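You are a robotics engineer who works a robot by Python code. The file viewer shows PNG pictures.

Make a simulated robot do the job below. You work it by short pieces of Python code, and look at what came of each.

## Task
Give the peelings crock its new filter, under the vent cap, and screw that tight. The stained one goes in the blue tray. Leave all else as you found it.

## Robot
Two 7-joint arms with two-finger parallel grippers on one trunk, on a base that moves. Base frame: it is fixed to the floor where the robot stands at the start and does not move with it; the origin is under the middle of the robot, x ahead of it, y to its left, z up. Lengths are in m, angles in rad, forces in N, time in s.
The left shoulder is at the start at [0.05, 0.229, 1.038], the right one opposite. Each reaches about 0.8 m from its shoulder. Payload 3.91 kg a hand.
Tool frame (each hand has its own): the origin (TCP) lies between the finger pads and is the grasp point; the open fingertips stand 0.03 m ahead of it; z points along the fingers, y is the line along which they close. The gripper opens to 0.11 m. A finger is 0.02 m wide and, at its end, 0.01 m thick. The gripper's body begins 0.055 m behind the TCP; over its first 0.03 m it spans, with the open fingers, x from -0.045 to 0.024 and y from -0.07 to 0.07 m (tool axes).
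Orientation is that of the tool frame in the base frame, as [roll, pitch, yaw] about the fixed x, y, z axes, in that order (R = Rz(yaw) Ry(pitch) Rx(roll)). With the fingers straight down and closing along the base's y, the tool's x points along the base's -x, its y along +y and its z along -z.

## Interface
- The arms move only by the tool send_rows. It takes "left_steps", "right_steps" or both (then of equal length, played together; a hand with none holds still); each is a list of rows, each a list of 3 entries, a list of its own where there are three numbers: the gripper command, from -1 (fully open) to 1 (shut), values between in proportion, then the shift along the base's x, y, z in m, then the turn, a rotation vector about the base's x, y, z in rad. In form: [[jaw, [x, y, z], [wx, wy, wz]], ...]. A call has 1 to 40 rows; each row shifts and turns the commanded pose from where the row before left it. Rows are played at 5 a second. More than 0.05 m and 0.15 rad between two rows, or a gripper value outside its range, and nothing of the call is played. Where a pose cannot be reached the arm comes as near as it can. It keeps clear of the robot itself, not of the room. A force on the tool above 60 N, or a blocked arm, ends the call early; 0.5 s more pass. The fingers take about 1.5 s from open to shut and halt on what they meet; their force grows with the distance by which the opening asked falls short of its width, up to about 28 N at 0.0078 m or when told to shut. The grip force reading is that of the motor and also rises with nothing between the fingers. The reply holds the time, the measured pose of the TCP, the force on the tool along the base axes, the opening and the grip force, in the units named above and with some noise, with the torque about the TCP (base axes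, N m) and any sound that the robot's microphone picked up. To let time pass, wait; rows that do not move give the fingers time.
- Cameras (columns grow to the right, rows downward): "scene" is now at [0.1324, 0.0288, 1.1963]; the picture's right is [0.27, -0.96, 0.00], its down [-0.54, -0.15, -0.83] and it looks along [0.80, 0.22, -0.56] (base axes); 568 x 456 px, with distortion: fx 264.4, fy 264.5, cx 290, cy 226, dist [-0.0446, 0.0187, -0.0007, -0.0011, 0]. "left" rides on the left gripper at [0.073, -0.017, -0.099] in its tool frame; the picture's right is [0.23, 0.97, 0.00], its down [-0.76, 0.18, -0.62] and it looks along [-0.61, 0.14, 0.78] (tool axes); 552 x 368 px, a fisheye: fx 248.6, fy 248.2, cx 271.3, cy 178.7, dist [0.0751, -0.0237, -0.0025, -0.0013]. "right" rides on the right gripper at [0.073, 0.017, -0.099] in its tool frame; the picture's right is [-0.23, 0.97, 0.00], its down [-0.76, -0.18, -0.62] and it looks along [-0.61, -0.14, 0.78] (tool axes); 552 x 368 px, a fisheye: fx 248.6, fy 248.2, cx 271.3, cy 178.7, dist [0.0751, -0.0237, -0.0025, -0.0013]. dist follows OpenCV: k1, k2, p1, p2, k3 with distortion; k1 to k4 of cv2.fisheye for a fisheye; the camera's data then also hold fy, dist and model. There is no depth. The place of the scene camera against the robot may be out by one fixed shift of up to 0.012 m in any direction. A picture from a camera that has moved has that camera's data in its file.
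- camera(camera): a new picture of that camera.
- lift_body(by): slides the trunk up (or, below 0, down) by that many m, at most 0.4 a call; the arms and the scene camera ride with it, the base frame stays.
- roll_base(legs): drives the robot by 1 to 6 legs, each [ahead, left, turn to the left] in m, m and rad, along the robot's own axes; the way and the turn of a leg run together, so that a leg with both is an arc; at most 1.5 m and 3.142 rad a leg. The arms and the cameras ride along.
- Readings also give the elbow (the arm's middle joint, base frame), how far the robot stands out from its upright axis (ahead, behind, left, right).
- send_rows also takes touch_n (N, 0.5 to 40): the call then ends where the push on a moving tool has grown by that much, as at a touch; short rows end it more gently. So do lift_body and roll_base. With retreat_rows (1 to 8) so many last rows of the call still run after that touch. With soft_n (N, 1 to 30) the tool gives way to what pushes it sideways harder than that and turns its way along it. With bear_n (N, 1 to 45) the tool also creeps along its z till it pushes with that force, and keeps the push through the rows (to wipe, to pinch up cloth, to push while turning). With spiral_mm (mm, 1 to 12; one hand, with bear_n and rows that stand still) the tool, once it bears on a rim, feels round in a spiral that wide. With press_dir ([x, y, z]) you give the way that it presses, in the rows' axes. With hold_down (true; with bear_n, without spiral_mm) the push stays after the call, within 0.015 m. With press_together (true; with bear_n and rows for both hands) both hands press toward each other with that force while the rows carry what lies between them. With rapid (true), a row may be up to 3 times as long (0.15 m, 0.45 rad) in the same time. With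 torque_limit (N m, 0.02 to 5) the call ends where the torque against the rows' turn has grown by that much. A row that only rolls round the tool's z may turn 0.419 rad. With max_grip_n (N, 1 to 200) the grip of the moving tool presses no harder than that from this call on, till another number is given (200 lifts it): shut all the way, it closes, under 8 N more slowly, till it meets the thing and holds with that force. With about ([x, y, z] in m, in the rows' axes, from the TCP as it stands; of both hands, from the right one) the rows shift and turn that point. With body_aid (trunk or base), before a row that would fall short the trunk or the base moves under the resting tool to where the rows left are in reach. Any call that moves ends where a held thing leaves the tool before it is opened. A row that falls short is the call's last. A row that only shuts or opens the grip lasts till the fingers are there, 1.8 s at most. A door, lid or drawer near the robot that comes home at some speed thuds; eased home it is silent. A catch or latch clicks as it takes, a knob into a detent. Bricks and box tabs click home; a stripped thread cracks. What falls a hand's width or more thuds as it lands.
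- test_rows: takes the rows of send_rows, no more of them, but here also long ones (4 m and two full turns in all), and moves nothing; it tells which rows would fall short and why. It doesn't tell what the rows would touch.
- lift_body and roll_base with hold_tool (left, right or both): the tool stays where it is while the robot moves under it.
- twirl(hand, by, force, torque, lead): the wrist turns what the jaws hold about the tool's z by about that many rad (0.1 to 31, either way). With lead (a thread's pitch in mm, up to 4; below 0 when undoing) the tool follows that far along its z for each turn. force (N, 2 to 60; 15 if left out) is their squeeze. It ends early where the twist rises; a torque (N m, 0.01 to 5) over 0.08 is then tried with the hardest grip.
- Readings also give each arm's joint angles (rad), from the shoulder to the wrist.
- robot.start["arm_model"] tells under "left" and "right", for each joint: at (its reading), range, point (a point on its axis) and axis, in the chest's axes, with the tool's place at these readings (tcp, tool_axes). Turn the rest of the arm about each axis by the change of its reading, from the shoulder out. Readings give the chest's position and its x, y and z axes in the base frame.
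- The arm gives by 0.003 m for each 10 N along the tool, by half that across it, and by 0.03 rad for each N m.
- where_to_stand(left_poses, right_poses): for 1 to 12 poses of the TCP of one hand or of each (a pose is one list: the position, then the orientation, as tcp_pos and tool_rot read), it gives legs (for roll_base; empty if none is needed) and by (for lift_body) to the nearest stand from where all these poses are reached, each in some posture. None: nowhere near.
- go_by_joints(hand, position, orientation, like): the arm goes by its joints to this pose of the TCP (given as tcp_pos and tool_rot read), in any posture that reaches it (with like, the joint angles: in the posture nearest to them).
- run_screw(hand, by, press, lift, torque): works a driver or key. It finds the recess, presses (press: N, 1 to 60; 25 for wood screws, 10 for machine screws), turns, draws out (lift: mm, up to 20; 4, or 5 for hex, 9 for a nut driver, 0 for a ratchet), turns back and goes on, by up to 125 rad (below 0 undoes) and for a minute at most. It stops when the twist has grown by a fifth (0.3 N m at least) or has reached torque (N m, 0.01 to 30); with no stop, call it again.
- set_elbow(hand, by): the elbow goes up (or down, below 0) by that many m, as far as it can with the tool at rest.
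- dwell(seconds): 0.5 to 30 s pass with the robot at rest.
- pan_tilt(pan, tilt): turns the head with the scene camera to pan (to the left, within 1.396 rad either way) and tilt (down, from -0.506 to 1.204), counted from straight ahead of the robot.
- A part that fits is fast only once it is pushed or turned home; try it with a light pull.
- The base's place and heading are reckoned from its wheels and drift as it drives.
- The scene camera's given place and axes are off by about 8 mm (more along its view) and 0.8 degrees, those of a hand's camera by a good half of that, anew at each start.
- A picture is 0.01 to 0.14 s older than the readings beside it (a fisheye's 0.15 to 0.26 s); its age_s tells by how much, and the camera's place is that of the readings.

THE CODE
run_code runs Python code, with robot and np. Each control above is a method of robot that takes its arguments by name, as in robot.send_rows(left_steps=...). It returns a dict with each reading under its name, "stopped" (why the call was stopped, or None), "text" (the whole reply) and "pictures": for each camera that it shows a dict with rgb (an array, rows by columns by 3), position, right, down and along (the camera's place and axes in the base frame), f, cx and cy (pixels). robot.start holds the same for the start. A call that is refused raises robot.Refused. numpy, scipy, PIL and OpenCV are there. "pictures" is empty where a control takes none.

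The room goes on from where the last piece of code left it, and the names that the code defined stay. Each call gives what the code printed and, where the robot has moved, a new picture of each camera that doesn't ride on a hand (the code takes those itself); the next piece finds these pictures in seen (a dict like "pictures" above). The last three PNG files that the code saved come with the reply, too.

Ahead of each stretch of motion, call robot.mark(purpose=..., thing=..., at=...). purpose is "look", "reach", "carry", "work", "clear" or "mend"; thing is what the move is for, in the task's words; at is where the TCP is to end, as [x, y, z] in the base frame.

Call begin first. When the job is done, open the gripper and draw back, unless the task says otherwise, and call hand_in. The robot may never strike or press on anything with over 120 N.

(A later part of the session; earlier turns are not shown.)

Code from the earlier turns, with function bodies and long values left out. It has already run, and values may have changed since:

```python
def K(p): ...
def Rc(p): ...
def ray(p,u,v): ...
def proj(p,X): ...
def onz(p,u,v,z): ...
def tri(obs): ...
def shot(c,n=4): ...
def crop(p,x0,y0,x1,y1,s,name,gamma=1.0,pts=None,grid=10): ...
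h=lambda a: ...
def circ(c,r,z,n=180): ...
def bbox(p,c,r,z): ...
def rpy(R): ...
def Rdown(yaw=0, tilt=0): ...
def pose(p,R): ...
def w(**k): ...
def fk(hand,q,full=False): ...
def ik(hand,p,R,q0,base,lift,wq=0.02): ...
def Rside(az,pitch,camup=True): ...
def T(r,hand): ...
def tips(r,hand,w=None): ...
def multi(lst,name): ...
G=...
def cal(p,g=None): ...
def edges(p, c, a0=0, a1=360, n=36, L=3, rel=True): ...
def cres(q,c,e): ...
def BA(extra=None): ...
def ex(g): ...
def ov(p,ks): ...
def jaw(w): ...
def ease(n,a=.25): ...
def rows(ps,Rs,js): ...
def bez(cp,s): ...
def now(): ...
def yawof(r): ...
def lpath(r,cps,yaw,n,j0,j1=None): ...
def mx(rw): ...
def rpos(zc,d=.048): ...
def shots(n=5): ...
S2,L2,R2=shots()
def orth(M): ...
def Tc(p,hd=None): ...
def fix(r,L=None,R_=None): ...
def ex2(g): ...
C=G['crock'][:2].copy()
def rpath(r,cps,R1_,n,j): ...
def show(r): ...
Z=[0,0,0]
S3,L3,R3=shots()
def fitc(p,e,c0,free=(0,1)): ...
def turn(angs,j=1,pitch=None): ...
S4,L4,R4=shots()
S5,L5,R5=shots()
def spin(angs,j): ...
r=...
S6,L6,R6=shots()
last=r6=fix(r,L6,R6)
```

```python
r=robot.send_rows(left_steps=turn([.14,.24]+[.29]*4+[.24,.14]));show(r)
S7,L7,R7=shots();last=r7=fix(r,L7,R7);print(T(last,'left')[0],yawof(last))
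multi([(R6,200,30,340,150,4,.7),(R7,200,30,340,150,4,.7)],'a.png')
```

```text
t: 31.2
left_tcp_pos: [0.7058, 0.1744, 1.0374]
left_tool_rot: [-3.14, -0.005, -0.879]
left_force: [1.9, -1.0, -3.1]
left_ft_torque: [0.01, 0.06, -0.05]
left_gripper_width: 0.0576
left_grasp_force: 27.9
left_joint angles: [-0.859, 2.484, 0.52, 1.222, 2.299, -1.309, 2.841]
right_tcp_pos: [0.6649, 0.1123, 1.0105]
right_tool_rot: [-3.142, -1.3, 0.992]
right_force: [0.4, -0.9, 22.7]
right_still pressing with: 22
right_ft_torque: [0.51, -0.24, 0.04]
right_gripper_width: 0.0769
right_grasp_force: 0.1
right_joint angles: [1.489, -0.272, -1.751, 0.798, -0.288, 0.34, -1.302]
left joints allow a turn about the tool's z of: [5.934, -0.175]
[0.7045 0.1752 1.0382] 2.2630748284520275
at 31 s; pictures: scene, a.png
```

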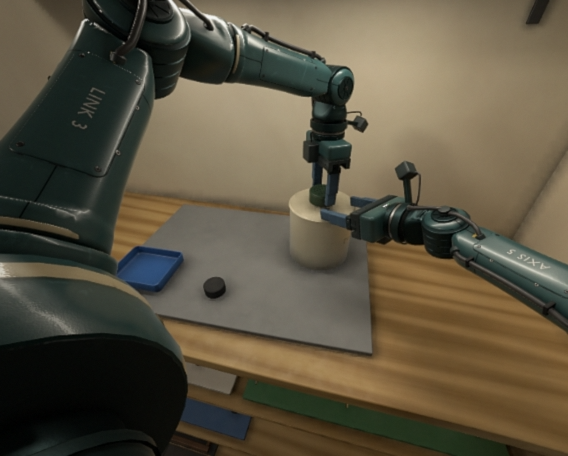

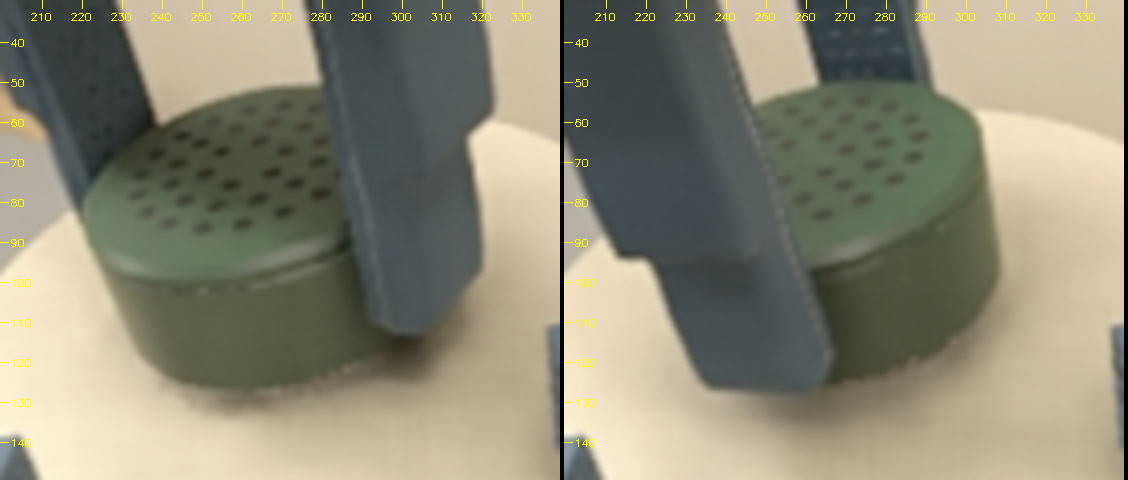

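```python
rw=[[jaw(.067),Z,Z]]+spin([-.16,-.3]+[-.38]*12+[-.3,-.16],jaw(.067))+[[1,Z,Z]]
rw[0][1]=[.0007,.0006,-.001]
r=robot.send_rows(left_steps=rw);show(r)
if not r['stopped'] and np.linalg.norm(r['left_force'])<10:
    rw=turn([.14,.24]+[.29]*8+[.24,.14]);rw[0][1][2]+=.0007;rw[-1][1][2]+=.0007
    r=robot.send_rows(left_steps=rw);show(r)
S8,L8,R8=shots();last=r8=fix(r,L8,R8);print(T(last,'left')[0],yawof(last))
multi([(R7,200,30,340,150,4,.7),(R8,200,30,340,150,4,.7)],'a.png')
```

```text
t: 35.9
left_tcp_pos: [0.7059, 0.1761, 1.0383]
left_tool_rot: [3.141, -0.007, -0.079]
left_force: [-1.2, -1.3, 0.9]
left_ft_torque: [0.03, 0.02, 0.01]
left_gripper_width: 0.0589
left_grasp_force: 28.3
left_joint angles: [-1.035, 2.332, 0.937, 1.222, 1.986, -1.487, -2.529]
right_tcp_pos: [0.6644, 0.1122, 1.0105]
right_tool_rot: [-3.142, -1.3, 0.992]
right_force: [-0.1, -0.6, 20.8]
right_still pressing with: 22
right_ft_torque: [0.5, -0.24, -0.01]
right_gripper_width: 0.0769
right_grasp_force: 0.1
right_joint angles: [1.491, -0.272, -1.752, 0.798, -0.288, 0.34, -1.299]
left joints allow a turn about the tool's z of: [0.524, -5.585]
t: 38.7
left_tcp_pos: [0.7057, 0.176, 1.0401]
left_tool_rot: [-3.141, -0.005, 3.007]
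left_force: [-3.1, -2.1, -0.6]
left_ft_torque: [-0.06, 0.04, -0.07]
left_gripper_width: 0.0589
left_grasp_force: 28.1
left_joint angles: [-0.878, 2.463, 0.576, 1.208, 2.258, -1.351, 0.456]
right_tcp_pos: [0.6644, 0.1122, 1.0105]
right_tool_rot: [-3.142, -1.3, 0.992]
right_force: [-0.3, -0.2, 21.7]
right_still pressing with: 22
right_ft_torque: [0.52, -0.2, 0.01]
right_gripper_width: 0.0769
right_grasp_force: 0.0
right_joint angles: [1.491, -0.272, -1.752, 0.796, -0.288, 0.34, -1.299]
left joints allow a turn about the tool's z of: [3.491, -2.618]
[0.7044 0.177  1.0408] -0.13603707218844374
at 39 s; pictures: scene, a.png
```

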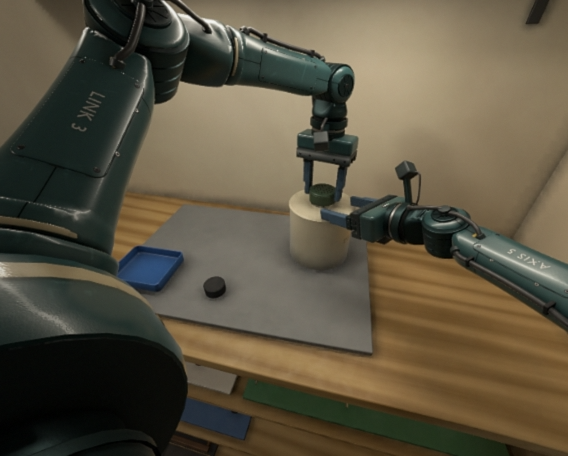

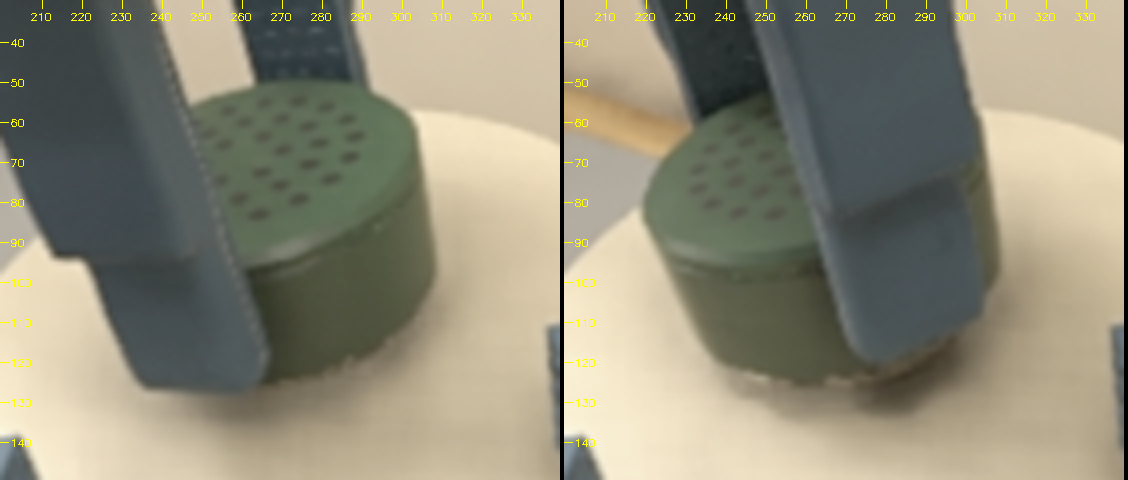

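```python
rw=turn([.14,.24]+[.275]*6+[.24,.14]);rw[0][1][2]+=.0005
r=robot.send_rows(left_steps=rw);show(r)
r9a=fix(r)
r=robot.send_rows(left_steps=[[1,[0,0,.001],Z]]*3+[[1,[0,0,.002],Z]]*2,touch_n=5);show(r)
S9,L9,R9=shots();last=r9=fix(r,L9,R9);print(T(last,'left')[0],yawof(last))
multi([(L9,200,70,350,210,4,.7),(R9,200,30,340,150,4,.7)],'a.png')
```

```text
t: 41.0
left_tcp_pos: [0.706, 0.1763, 1.0417]
left_tool_rot: [3.141, -0.004, -0.869]
left_force: [-0.8, -1.1, -0.7]
left_ft_torque: [0.05, 0.11, -0.07]
left_gripper_width: 0.0589
left_grasp_force: 27.5
left_joint angles: [-0.85, 2.489, 0.51, 1.216, 2.311, -1.314, 2.843]
right_tcp_pos: [0.6646, 0.1123, 1.0105]
right_tool_rot: [-3.142, -1.3, 0.992]
right_force: [0.1, 0.5, 21.7]
right_still pressing with: 22
right_ft_torque: [0.52, -0.2, -0.03]
right_gripper_width: 0.0769
right_grasp_force: 0.1
right_joint angles: [1.487, -0.272, -1.751, 0.796, -0.288, 0.342, -1.302]
left joints allow a turn about the tool's z of: [5.934, -0.175]
t: 42.1
left_tcp_pos: [0.706, 0.1763, 1.0417]
left_tool_rot: [3.141, -0.004, -0.869]
left_force: [-1.6, -1.8, -2.0]
left_ft_torque: [-0.01, 0.07, 0.05]
left_gripper_width: 0.0589
left_grasp_force: 27.8
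left_joint angles: [-0.85, 2.487, 0.51, 1.218, 2.311, -1.314, 2.841]
right_tcp_pos: [0.6647, 0.1123, 1.0105]
right_tool_rot: [-3.142, -1.3, 0.992]
right_force: [-0.2, -0.6, 22.1]
right_still pressing with: 22
right_ft_torque: [0.54, -0.22, 0.0]
right_gripper_width: 0.0769
right_grasp_force: 0.1
right_joint angles: [1.487, -0.272, -1.751, 0.796, -0.288, 0.342, -1.302]
left joints allow a turn about the tool's z of: [5.934, -0.175]
stopped in row 3 (left hand): the force on the tool changed by as much as was asked; the commanded pose now lies on the row's line, as far along as the tool got
[0.7048 0.1764 1.0415] 2.271502036519654
at 42 s; pictures: scene, a.png
```

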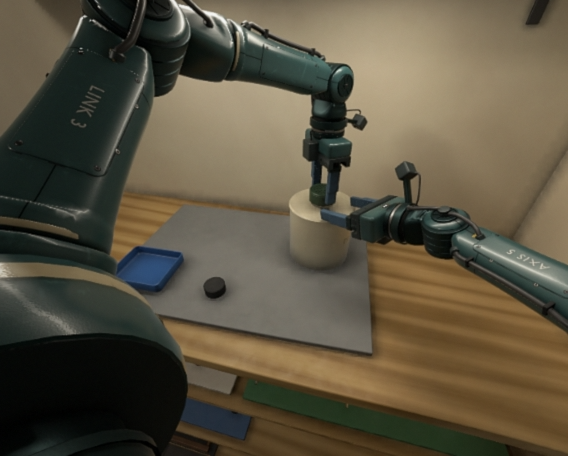

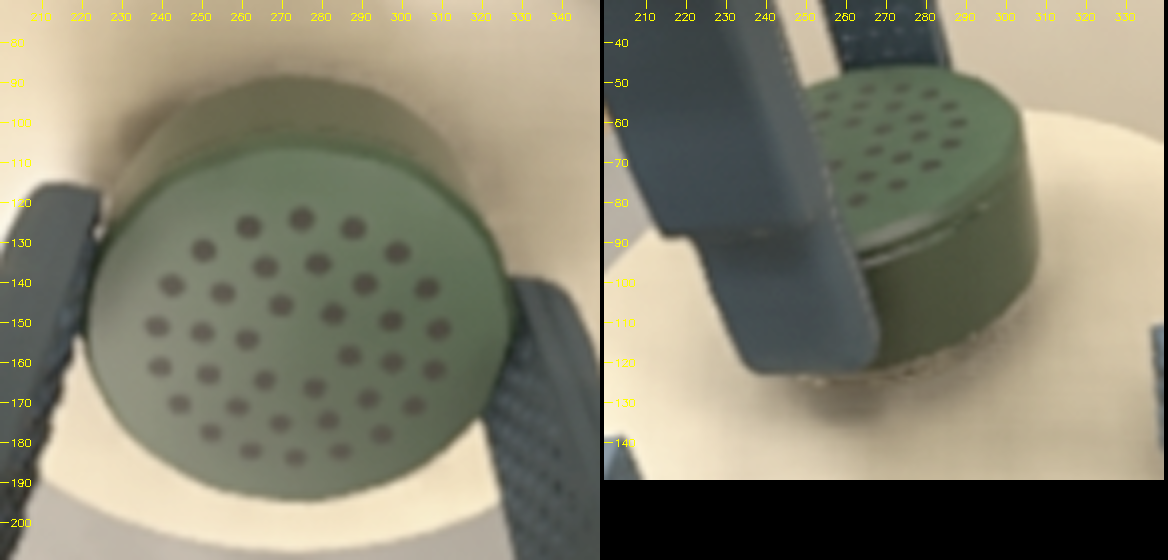

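```python
for a,p,Lp in [(0,R3,L3),(1.14,R4,L4),(5.4,R5,L5),(7.85,R6,L6),(9.77,R7,L7),(12.85,R8,L8),(15.26,R9,L9)]:
    P_,R=Tc(Lp);c0=np.r_[P_[:2],.0294,P_[2]-.0125]
    e=edges(Lp,c0,-60,90,30,L=4);c,sd=fitc(Lp,e,c0,(0,1,3))
    print(a,P_,c,sd,R.T@(c[[0,1,3]]-P_))
multi([(p,295,175,350,225,7,.7) for p in (S2,S6,S8)],'a.png')
```

```text
0 [0.7046 0.1756 1.0326] [0.7048 0.1754 0.0294 1.019 ] 0.18 [0.0001 0.0002 0.0136]
1.14 [0.7052 0.1768 1.0336] [0.7059 0.1774 0.0294 1.0213] 0.74 [0.0008 0.0003 0.0123]
5.4 [0.7047 0.1763 1.035 ] [0.7039 0.177  0.0294 1.0208] 0.2 [-0.001   0.0003  0.0142]
7.85 [0.7035 0.1766 1.0366] [0.7011 0.1752 0.0294 1.0273] 0.47 [ 0.0027 -0.0005  0.0092]
9.77 [0.7045 0.1752 1.0382] [0.7025 0.177  0.0294 1.0237] 0.27 [-0.0026  0.0004  0.0145]
12.85 [0.7044 0.177  1.0408] [0.706  0.1772 0.0294 1.0249] 0.38 [-0.0016  0.0005  0.0159]
15.26 [0.7048 0.1764 1.0415] [0.7036 0.1773 0.0294 1.0258] 0.39 [-0.0016  0.0004  0.0158]
at 42 s; pictures: a.png
```

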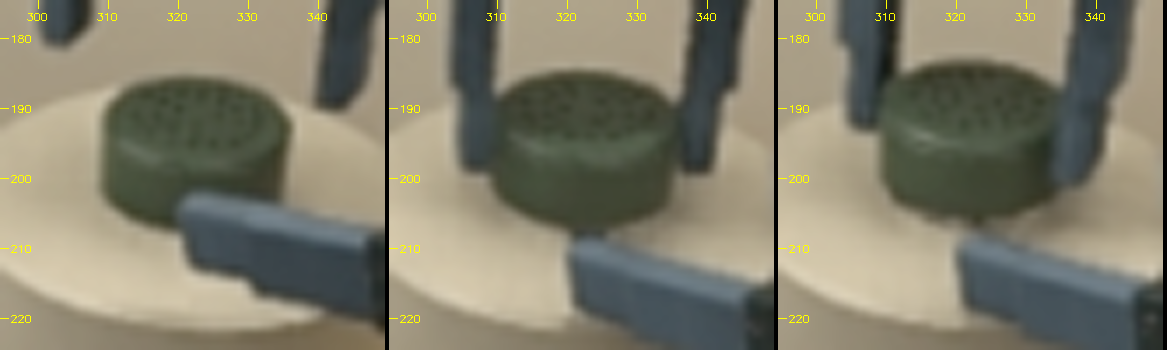

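```python
rw=[[jaw(.067),Z,Z]]+spin([-.16,-.3]+[-.38]*12+[-.3,-.16],jaw(.067))+[[1,Z,Z]]
rw[0][1]=[0,0,-.0006];rw[-2]=[jaw(.067),[-.0003,-.0002,-.002],[0,0,-.145]]
r=robot.send_rows(left_steps=rw);show(r)
if not r['stopped'] and np.linalg.norm(r['left_force'])<10:
    rw=turn([.14,.24]+[.29]*8+[.24,.14]);rw[0][1][2]+=.001;rw[-1][1][2]+=.0012
    r=robot.send_rows(left_steps=rw);show(r)
S10,L10,R10=shots();last=r10=fix(r,L10,R10);print(T(last,'left')[0],yawof(last))
multi([(L10,200,70,350,210,4,.7),(R10,200,30,340,150,4,.7)],'a.png')
```

```text
t: 47.0
left_tcp_pos: [0.7051, 0.1759, 1.038]
left_tool_rot: [-3.141, -0.006, -0.052]
left_force: [-0.1, -1.0, 1.9]
left_ft_torque: [0.04, 0.01, 0.03]
left_gripper_width: 0.0576
left_grasp_force: 27.9
left_joint angles: [-1.037, 2.332, 0.939, 1.223, 1.983, -1.487, -2.501]
right_tcp_pos: [0.6645, 0.1123, 1.0105]
right_tool_rot: [-3.142, -1.3, 0.992]
right_force: [0.5, -0.4, 21.0]
right_still pressing with: 22
right_ft_torque: [0.54, -0.25, -0.02]
right_gripper_width: 0.0769
right_grasp_force: 0.1
right_joint angles: [1.487, -0.272, -1.751, 0.796, -0.288, 0.342, -1.302]
left joints allow a turn about the tool's z of: [0.524, -5.585]
t: 50.6
left_tcp_pos: [0.7067, 0.1765, 1.0413]
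left_tool_rot: [-3.14, 0.0, 3.031]
left_force: [-0.8, 0.2, 1.9]
left_ft_torque: [0.0, 0.01, -0.01]
left_gripper_width: 0.0576
left_grasp_force: 28.1
left_joint angles: [-0.885, 2.456, 0.588, 1.204, 2.248, -1.353, 0.48]
right_tcp_pos: [0.6645, 0.1122, 1.0105]
right_tool_rot: [-3.141, -1.301, 0.991]
right_force: [0.6, -0.2, 21.3]
right_still pressing with: 22
right_ft_torque: [0.55, -0.2, -0.01]
right_gripper_width: 0.077
right_grasp_force: 0.0
right_joint angles: [1.487, -0.272, -1.751, 0.796, -0.288, 0.342, -1.302]
left joints allow a turn about the tool's z of: [3.491, -2.618]
[0.7067 0.1776 1.0396] -0.11247405428198098
at 51 s; pictures: scene, a.png
```

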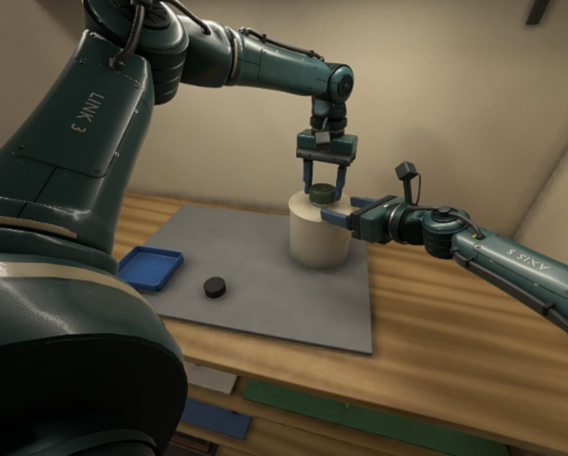

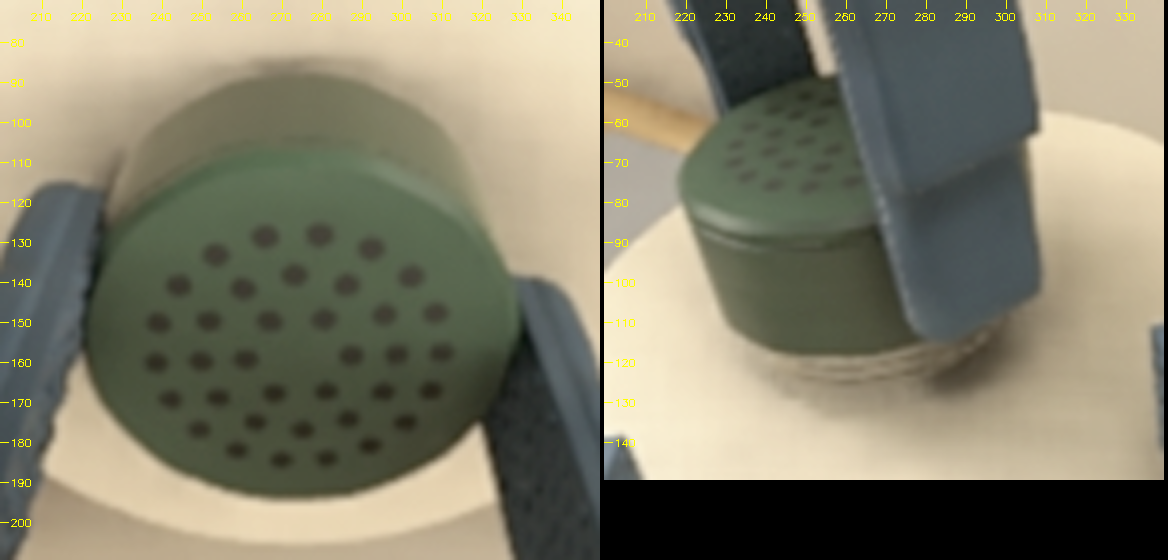

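```python
robot.mark(purpose='carry',thing='vent cap, up off the neck',at=[.7065,.1765,1.085])
r=robot.send_rows(left_steps=[[1,[0,0,.002],Z]]*2+[[1,[0,0,.005],Z]]*8,touch_n=5);show(r)
S11,L11,R11=shots();last=r11=fix(r,L11,R11);print(T(last,'left')[0],yawof(last))
crop(R11,170,0,390,200,5,'a.png',.9)
crop(L11,0,0,552,368,2,'b.png',.9,grid=20)
crop(S11,280,140,370,230,9,'c.png',.9)
```

```text
t: 53.0
left_tcp_pos: [0.7072, 0.1784, 1.0832]
left_tool_rot: [-3.14, 0.001, 3.031]
left_force: [0.9, 0.2, 0.0]
left_ft_torque: [0.02, 0.03, -0.01]
left_gripper_width: 0.0576
left_grasp_force: 28.1
left_joint angles: [-0.864, 2.447, 0.686, 1.141, 2.206, -1.482, 0.478]
right_tcp_pos: [0.6646, 0.1123, 1.0105]
right_tool_rot: [3.139, -1.299, 0.994]
right_force: [-0.1, 0.0, 21.4]
right_still pressing with: 22
right_ft_torque: [0.51, -0.21, 0.02]
right_gripper_width: 0.0773
right_grasp_force: 0.1
right_joint angles: [1.489, -0.272, -1.751, 0.796, -0.288, 0.342, -1.302]
left joints allow a turn about the tool's z of: [3.491, -2.618]
[0.708  0.1788 1.0838] -0.11232963675197873
at 53 s; pictures: scene, a.png, b.png, c.png
```

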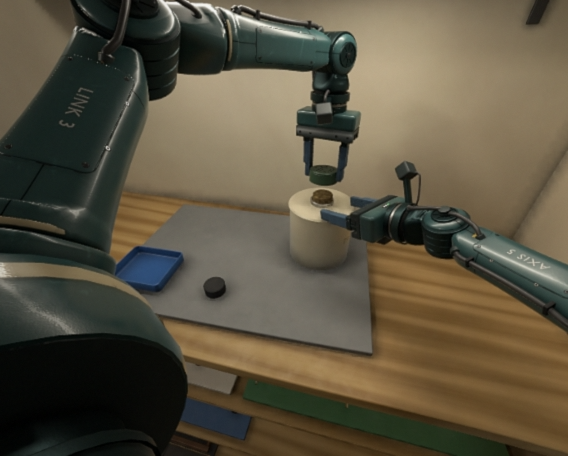

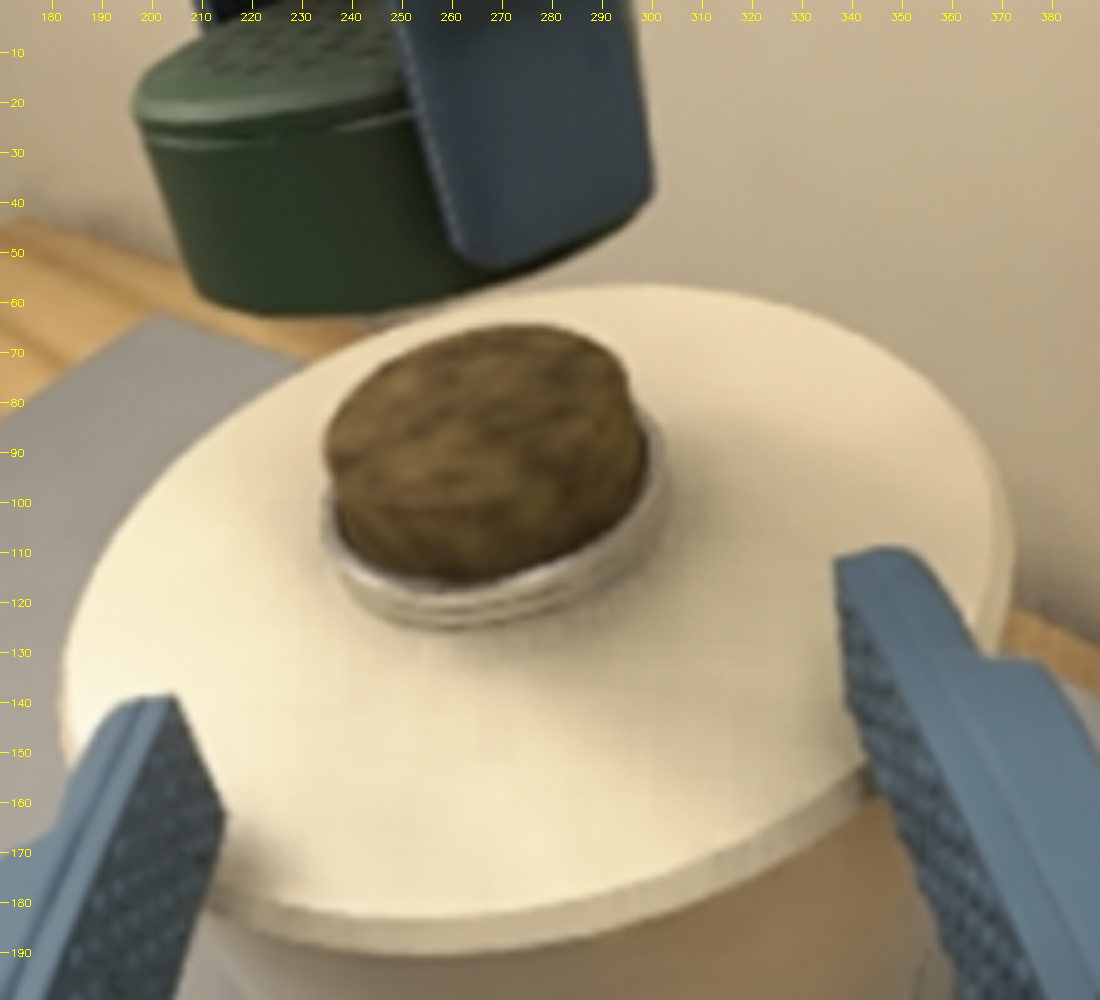

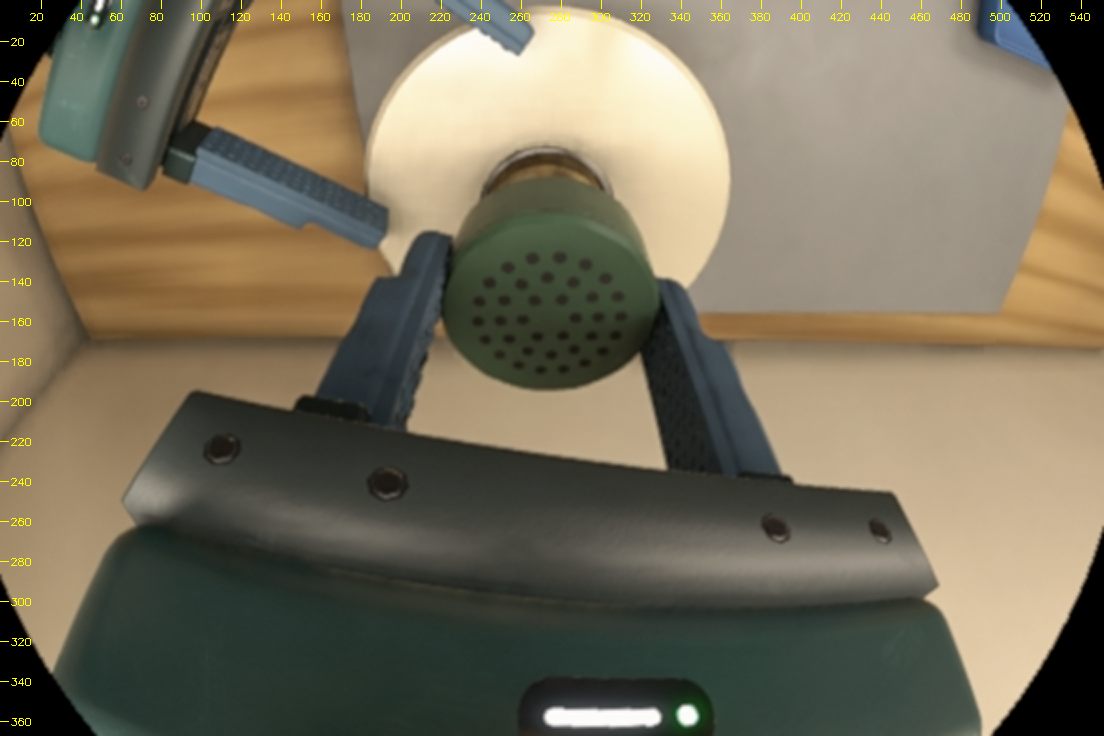

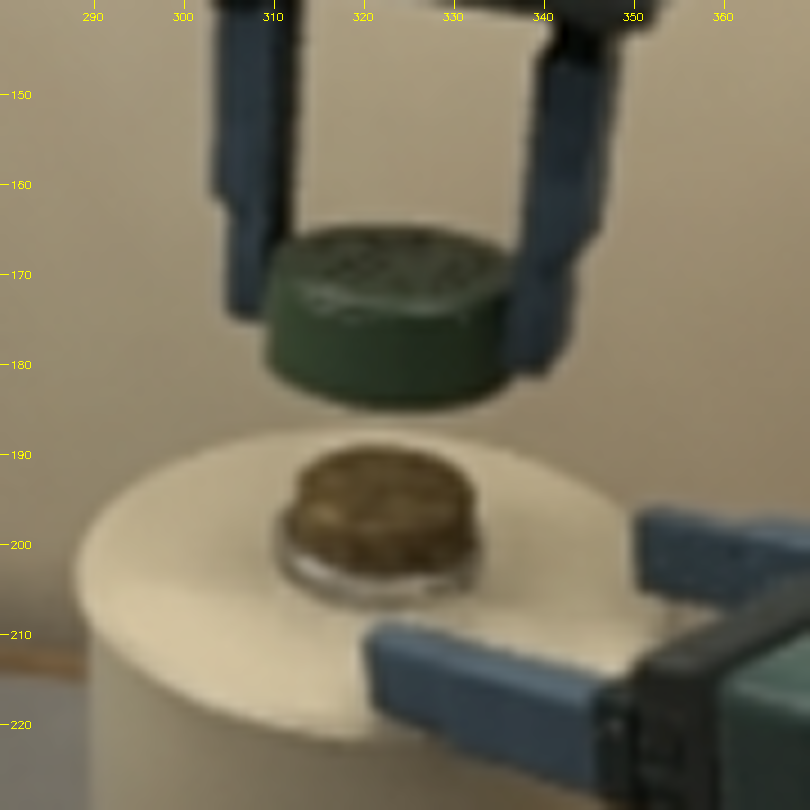

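```python
cf=np.array([*C,.0218,1.015])
e=edges(R11,cf,-80,90,24,L=4);cf,sd=fitc(R11,e,cf,(0,1,3));print('old filter R',cf,sd)
c_,sd=fitc(R11,np.vstack([edges(R11,G['crock'],35,100,14),edges(R11,G['crock'],-85,10,20)]),G['crock'],(0,1));print('crock R',c_,sd)
cf2=np.array([*C,.0218,1.015]);print('S',fitc(S11,edges(S11,cf2,-90,90,18,L=2),cf2,(1,3)),fitc(R11,e,cf2,(2,3)))
def clr(r,rw,low=.036):
    p=T(r,'left')[0].copy();m=9
    for a in rw:
        p=p+a[1];d=np.linalg.norm(p[:2]-C)
        m=min(m,max(d-.074-.045,p[2]-low-.996),max(d-.074-.07,p[2]+.055-.996))
    return m
CP=np.array([.555,.255])
LL_=lpath(last,[[.60,.235,1.10],[.54,.26,1.10],[*CP,.99],[*CP,.897]],-.4,14,1)
print(mx(LL_),clr(last,LL_),robot.test_rows(left_steps=LL_)['text'])
robot.mark(purpose='carry',thing='vent cap, to the mat',at=[.555,.255,.886])
r=robot.send_rows(left_steps=LL_);show(r)
if not r['stopped']:
    r=robot.send_rows(left_steps=[[1,[0,0,-.003],Z]]*2+[[1,[0,0,-.0015],Z]]*7,touch_n=3);show(r)
S12,L12,R12=shots();last=r12=fix(r,L12,R12);print(T(last,'left')[0],yawof(last))
crop(R11,210,50,320,140,9,'a.png',.9,ov(R11,[cf,np.r_[c_[:2],.0255,1.002],np.r_[c_[:2],.0255,.9955]]))
crop(L12,0,0,552,368,2,'b.png',.9,grid=20)
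crop(S12,220,220,320,320,8,'c.png',.7)
```

```text
old filter R [0.7058 0.1784 0.0218 1.016 ] 0.18
crock R [0.705  0.1776 0.0735 0.9942] 0.64
S (array([0.7064, 0.1761, 0.0218, 1.0163]), np.float64(0.12)) (array([0.7064, 0.176 , 0.0229, 1.0163]), np.float64(1.35))
(np.float64(0.02861178358735189), np.float64(0.025030863367984955)) 0.026818385455951874 every row is in reach
t: 57.0
left_tcp_pos: [0.5544, 0.2534, 0.8983]
left_tool_rot: [3.137, -0.005, 2.744]
left_force: [-0.1, 0.0, -0.6]
left_ft_torque: [-0.01, 0.02, 0.01]
left_gripper_width: 0.0576
left_grasp_force: 28.0
left_joint angles: [-0.705, 1.909, 0.37, 1.99, 1.674, -1.148, 0.59]
right_tcp_pos: [0.6646, 0.1123, 1.0105]
right_tool_rot: [3.139, -1.299, 0.994]
right_force: [-0.3, -0.4, 22.6]
right_still pressing with: 22
right_ft_torque: [0.56, -0.25, -0.01]
right_gripper_width: 0.0773
right_grasp_force: 0.1
right_joint angles: [1.487, -0.272, -1.751, 0.796, -0.288, 0.342, -1.302]
left joints allow a turn about the tool's z of: [3.491, -2.443]
t: 58.4
left_tcp_pos: [0.5539, 0.2536, 0.8909]
left_tool_rot: [3.137, -0.005, 2.746]
left_force: [-0.2, -0.9, -0.9]
left_ft_torque: [0.02, 0.0, 0.02]
left_gripper_width: 0.0576
left_grasp_force: 27.9
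left_joint angles: [-0.724, 1.913, 0.367, 1.988, 1.663, -1.126, 0.595]
right_tcp_pos: [0.6645, 0.1123, 1.0105]
right_tool_rot: [3.139, -1.299, 0.994]
right_force: [-0.3, 0.5, 21.4]
right_still pressing with: 22
right_ft_torque: [0.53, -0.23, 0.0]
right_gripper_width: 0.0773
right_grasp_force: 0.1
right_joint angles: [1.487, -0.272, -1.751, 0.796, -0.288, 0.34, -1.302]
left joints allow a turn about the tool's z of: [3.491, -2.443]
stopped in row 4 (left hand): the force on the tool changed by as much as was asked; the commanded pose now lies on the row's line, as far along as the tool got
[0.5533 0.2536 0.892 ] -0.3959892433291394
at 58 s; pictures: scene, a.png, b.png, c.png
```

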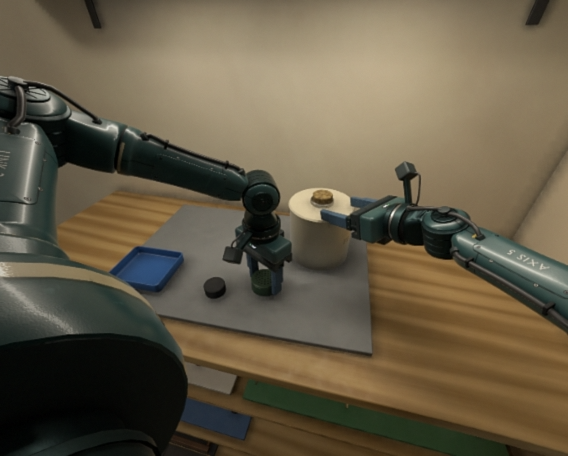

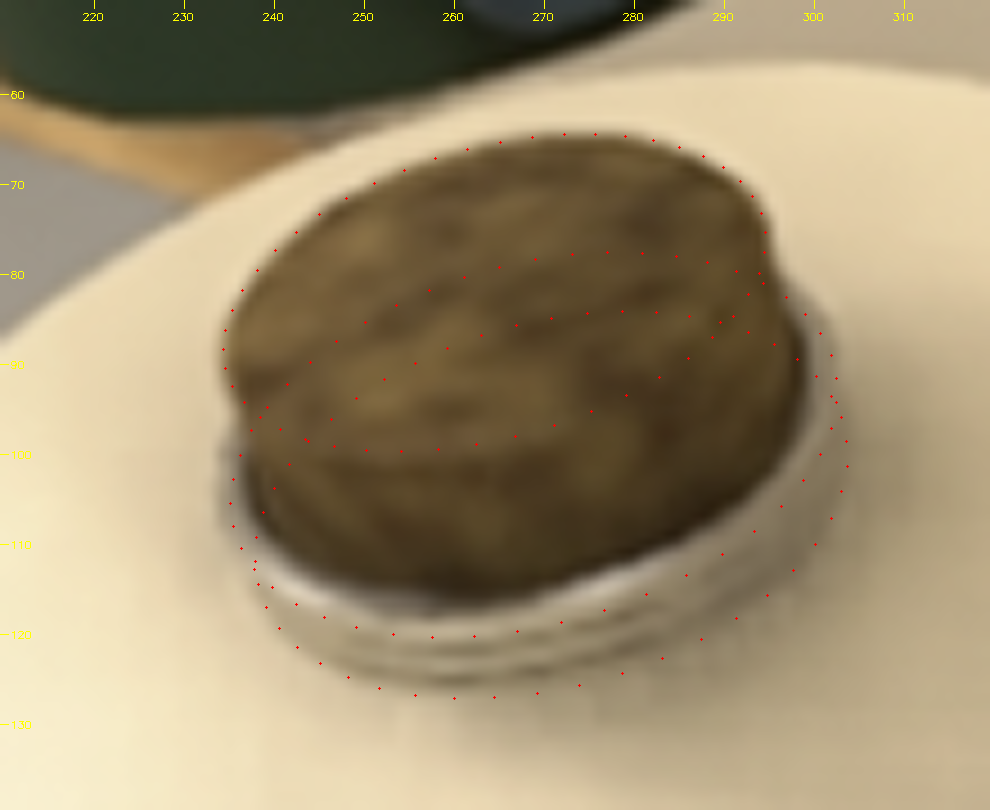

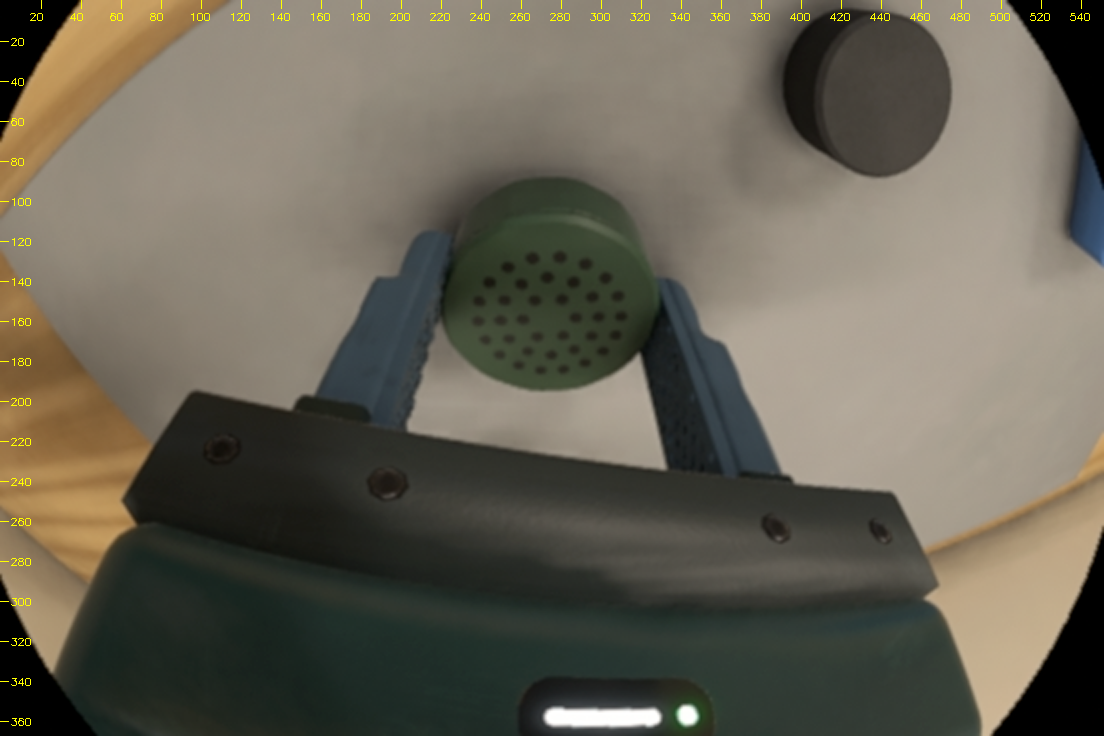

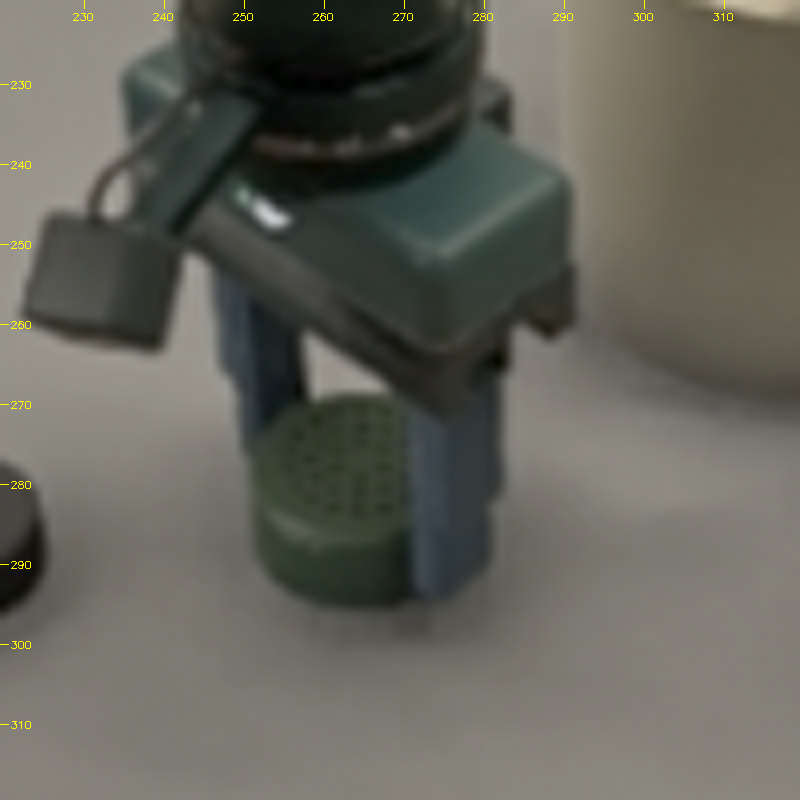

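```python
CP=np.array([.5538,.2536])
robot.mark(purpose='reach',thing='stained filter',at=[.706,.1765,1.0355])
LL_=lpath(last,[[*CP,1.0],[.54,.26,1.11],[.64,.21,1.10],[.706,.1765,1.085],[.706,.1765,1.056]],-.4,16,jaw(.07))
for a in LL_[6:]: a[0]=jaw(.057)
print(mx(LL_),clr(last,LL_,.03))
r=robot.send_rows(left_steps=[[jaw(.07),Z,Z]]+LL_);show(r)
S13,L13,R13=shots();last=r13=fix(r,L13,R13);print(T(last,'left')[0],yawof(last))
cf=np.array([*C,.0218,1.016]);e=edges(L13,cf,-90,90,24,L=4);print(fitc(L13,e,cf,(0,1)),fitc(L13,e,cf,(0,1,2)))
crop(L13,200,60,350,180,7,'a.png',.9,ov(L13,[cf,np.r_[C,.0255,1.003]]))
```

```text
(np.float64(0.02532486563713883), np.float64(0.0005874795086383426)) 0.027104193984371028
t: 62.4
left_tcp_pos: [0.7065, 0.1755, 1.0553]
left_tool_rot: [-3.141, -0.003, 2.746]
left_force: [0.0, 0.3, -0.3]
left_ft_torque: [0.0, 0.01, -0.02]
left_gripper_width: 0.0569
left_grasp_force: 0.1
left_joint angles: [-0.902, 2.435, 0.674, 1.185, 2.192, -1.417, 0.215]
right_tcp_pos: [0.6646, 0.1123, 1.0105]
right_tool_rot: [3.139, -1.299, 0.994]
right_force: [-0.3, 0.8, 22.0]
right_still pressing with: 22
right_ft_torque: [0.54, -0.23, -0.02]
right_gripper_width: 0.0773
right_grasp_force: 0.0
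right_joint angles: [1.487, -0.272, -1.751, 0.796, -0.288, 0.342, -1.302]
left joints allow a turn about the tool's z of: [3.316, -2.793]
[0.7067 0.1759 1.0521] -0.3964538134742901
(array([0.7036, 0.1768, 0.0218, 1.016 ]), np.float64(0.16)) (array([0.7039, 0.1767, 0.0216, 1.016 ]), np.float64(0.12))
at 62 s; pictures: scene, a.png
```

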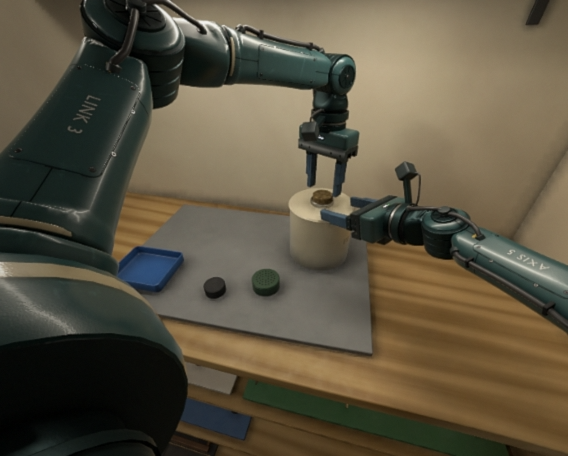

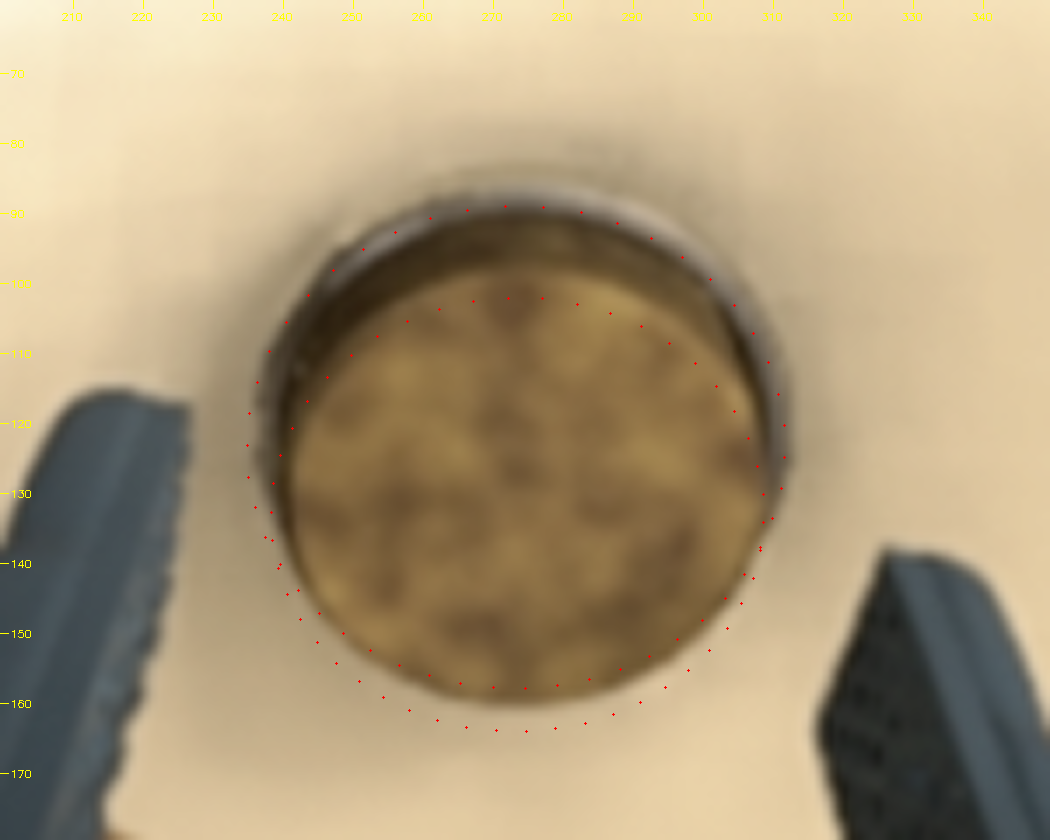

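```python
def fix(r,L=None,R_=None):
    r=dict(r)
    for hd,p in(('left',L),('right',R_)):
        if p is None: p=robot.camera(camera=hd)['pictures'][hd]
        P_,R=Tc(p,hd);Pr=np.array(r[hd+'_tcp_pos'])
        Pf=np.array(r['chest axes']).T@fk(hd,r[hd+'_joint angles'])[0]+r['chest position']
        Pm=.55*Pr+.25*P_+.2*Pf
        if hd=='left': print('read',Pr,'cam',P_,'fk',Pf,'use',Pm)
        p['position']=p['position']+Pm-P_
        r[hd+'_tcp_pos']=Pm;r[hd+'_tool_rot']=rpy(R)
    return r
r=robot.send_rows(left_steps=[[jaw(.055),[-.0003,.0003,-.005],Z],[jaw(.053),[-.0003,.0003,-.008],Z],[jaw(.052),[0,0,-.005],Z],[jaw(.052),[0,0,-.002],Z]],touch_n=4);show(r)
S14,L14,R14=shots();last=r14=fix(r,L14,R14)
if not r['stopped']:
    r=robot.send_rows(left_steps=[[1,Z,Z]],max_grip_n=12);show(r)
S15,L15,R15=shots();last=r15=fix(r,L15,R15)
multi([(L14,200,70,350,200,4,.9),(L15,200,70,350,200,4,.9)],'a.png')
multi([(R14,200,30,340,150,4,.9),(R15,200,30,340,150,4,.9)],'b.png')
```

```text
t: 63.6
left_tcp_pos: [0.7056, 0.1761, 1.0344]
left_tool_rot: [-3.141, 0.0, 2.745]
left_force: [-0.6, 0.0, -0.1]
left_ft_torque: [0.0, 0.01, 0.0]
left_gripper_width: 0.0526
left_grasp_force: 0.2
left_joint angles: [-0.923, 2.423, 0.667, 1.216, 2.178, -1.372, 0.229]
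right_tcp_pos: [0.6646, 0.1123, 1.0105]
right_tool_rot: [3.139, -1.299, 0.994]
right_force: [-0.1, 0.3, 21.6]
right_still pressing with: 22
right_ft_torque: [0.55, -0.27, 0.01]
right_gripper_width: 0.0773
right_grasp_force: 0.0
right_joint angles: [1.487, -0.272, -1.751, 0.796, -0.288, 0.342, -1.302]
left joints allow a turn about the tool's z of: [3.316, -2.793]
read [0.7056 0.1761 1.0344] cam [0.7048 0.1762 1.036 ] fk [0.7073 0.1751 1.035 ] use [0.7057 0.1759 1.0349]
t: 65.2
left_tcp_pos: [0.7055, 0.1756, 1.0344]
left_tool_rot: [3.141, 0.002, 2.746]
left_force: [-0.3, 0.2, 3.4]
left_mean force: [0.31, 0.23, 0.61]
left_ft_torque: [0.03, 0.03, 0.01]
left_gripper_width: 0.0425
left_grasp_force: 10.0
left_joint angles: [-0.922, 2.423, 0.667, 1.22, 2.176, -1.368, 0.23]
right_tcp_pos: [0.6645, 0.1123, 1.0105]
right_tool_rot: [3.139, -1.299, 0.994]
right_force: [-0.1, 1.0, 21.0]
right_mean force: [0.23, -0.07, 21.67]
right_still pressing with: 22
right_ft_torque: [0.5, -0.22, -0.04]
right_gripper_width: 0.0773
right_grasp_force: 0.0
right_joint angles: [1.487, -0.272, -1.751, 0.794, -0.288, 0.342, -1.302]
left joints allow a turn about the tool's z of: [3.316, -2.793]
read [0.7055 0.1756 1.0344] cam [0.7057 0.1759 1.0344] fk [0.707  0.1743 1.0349] use [0.7059 0.1754 1.0345]
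at 65 s; pictures: scene, a.png, b.png
```

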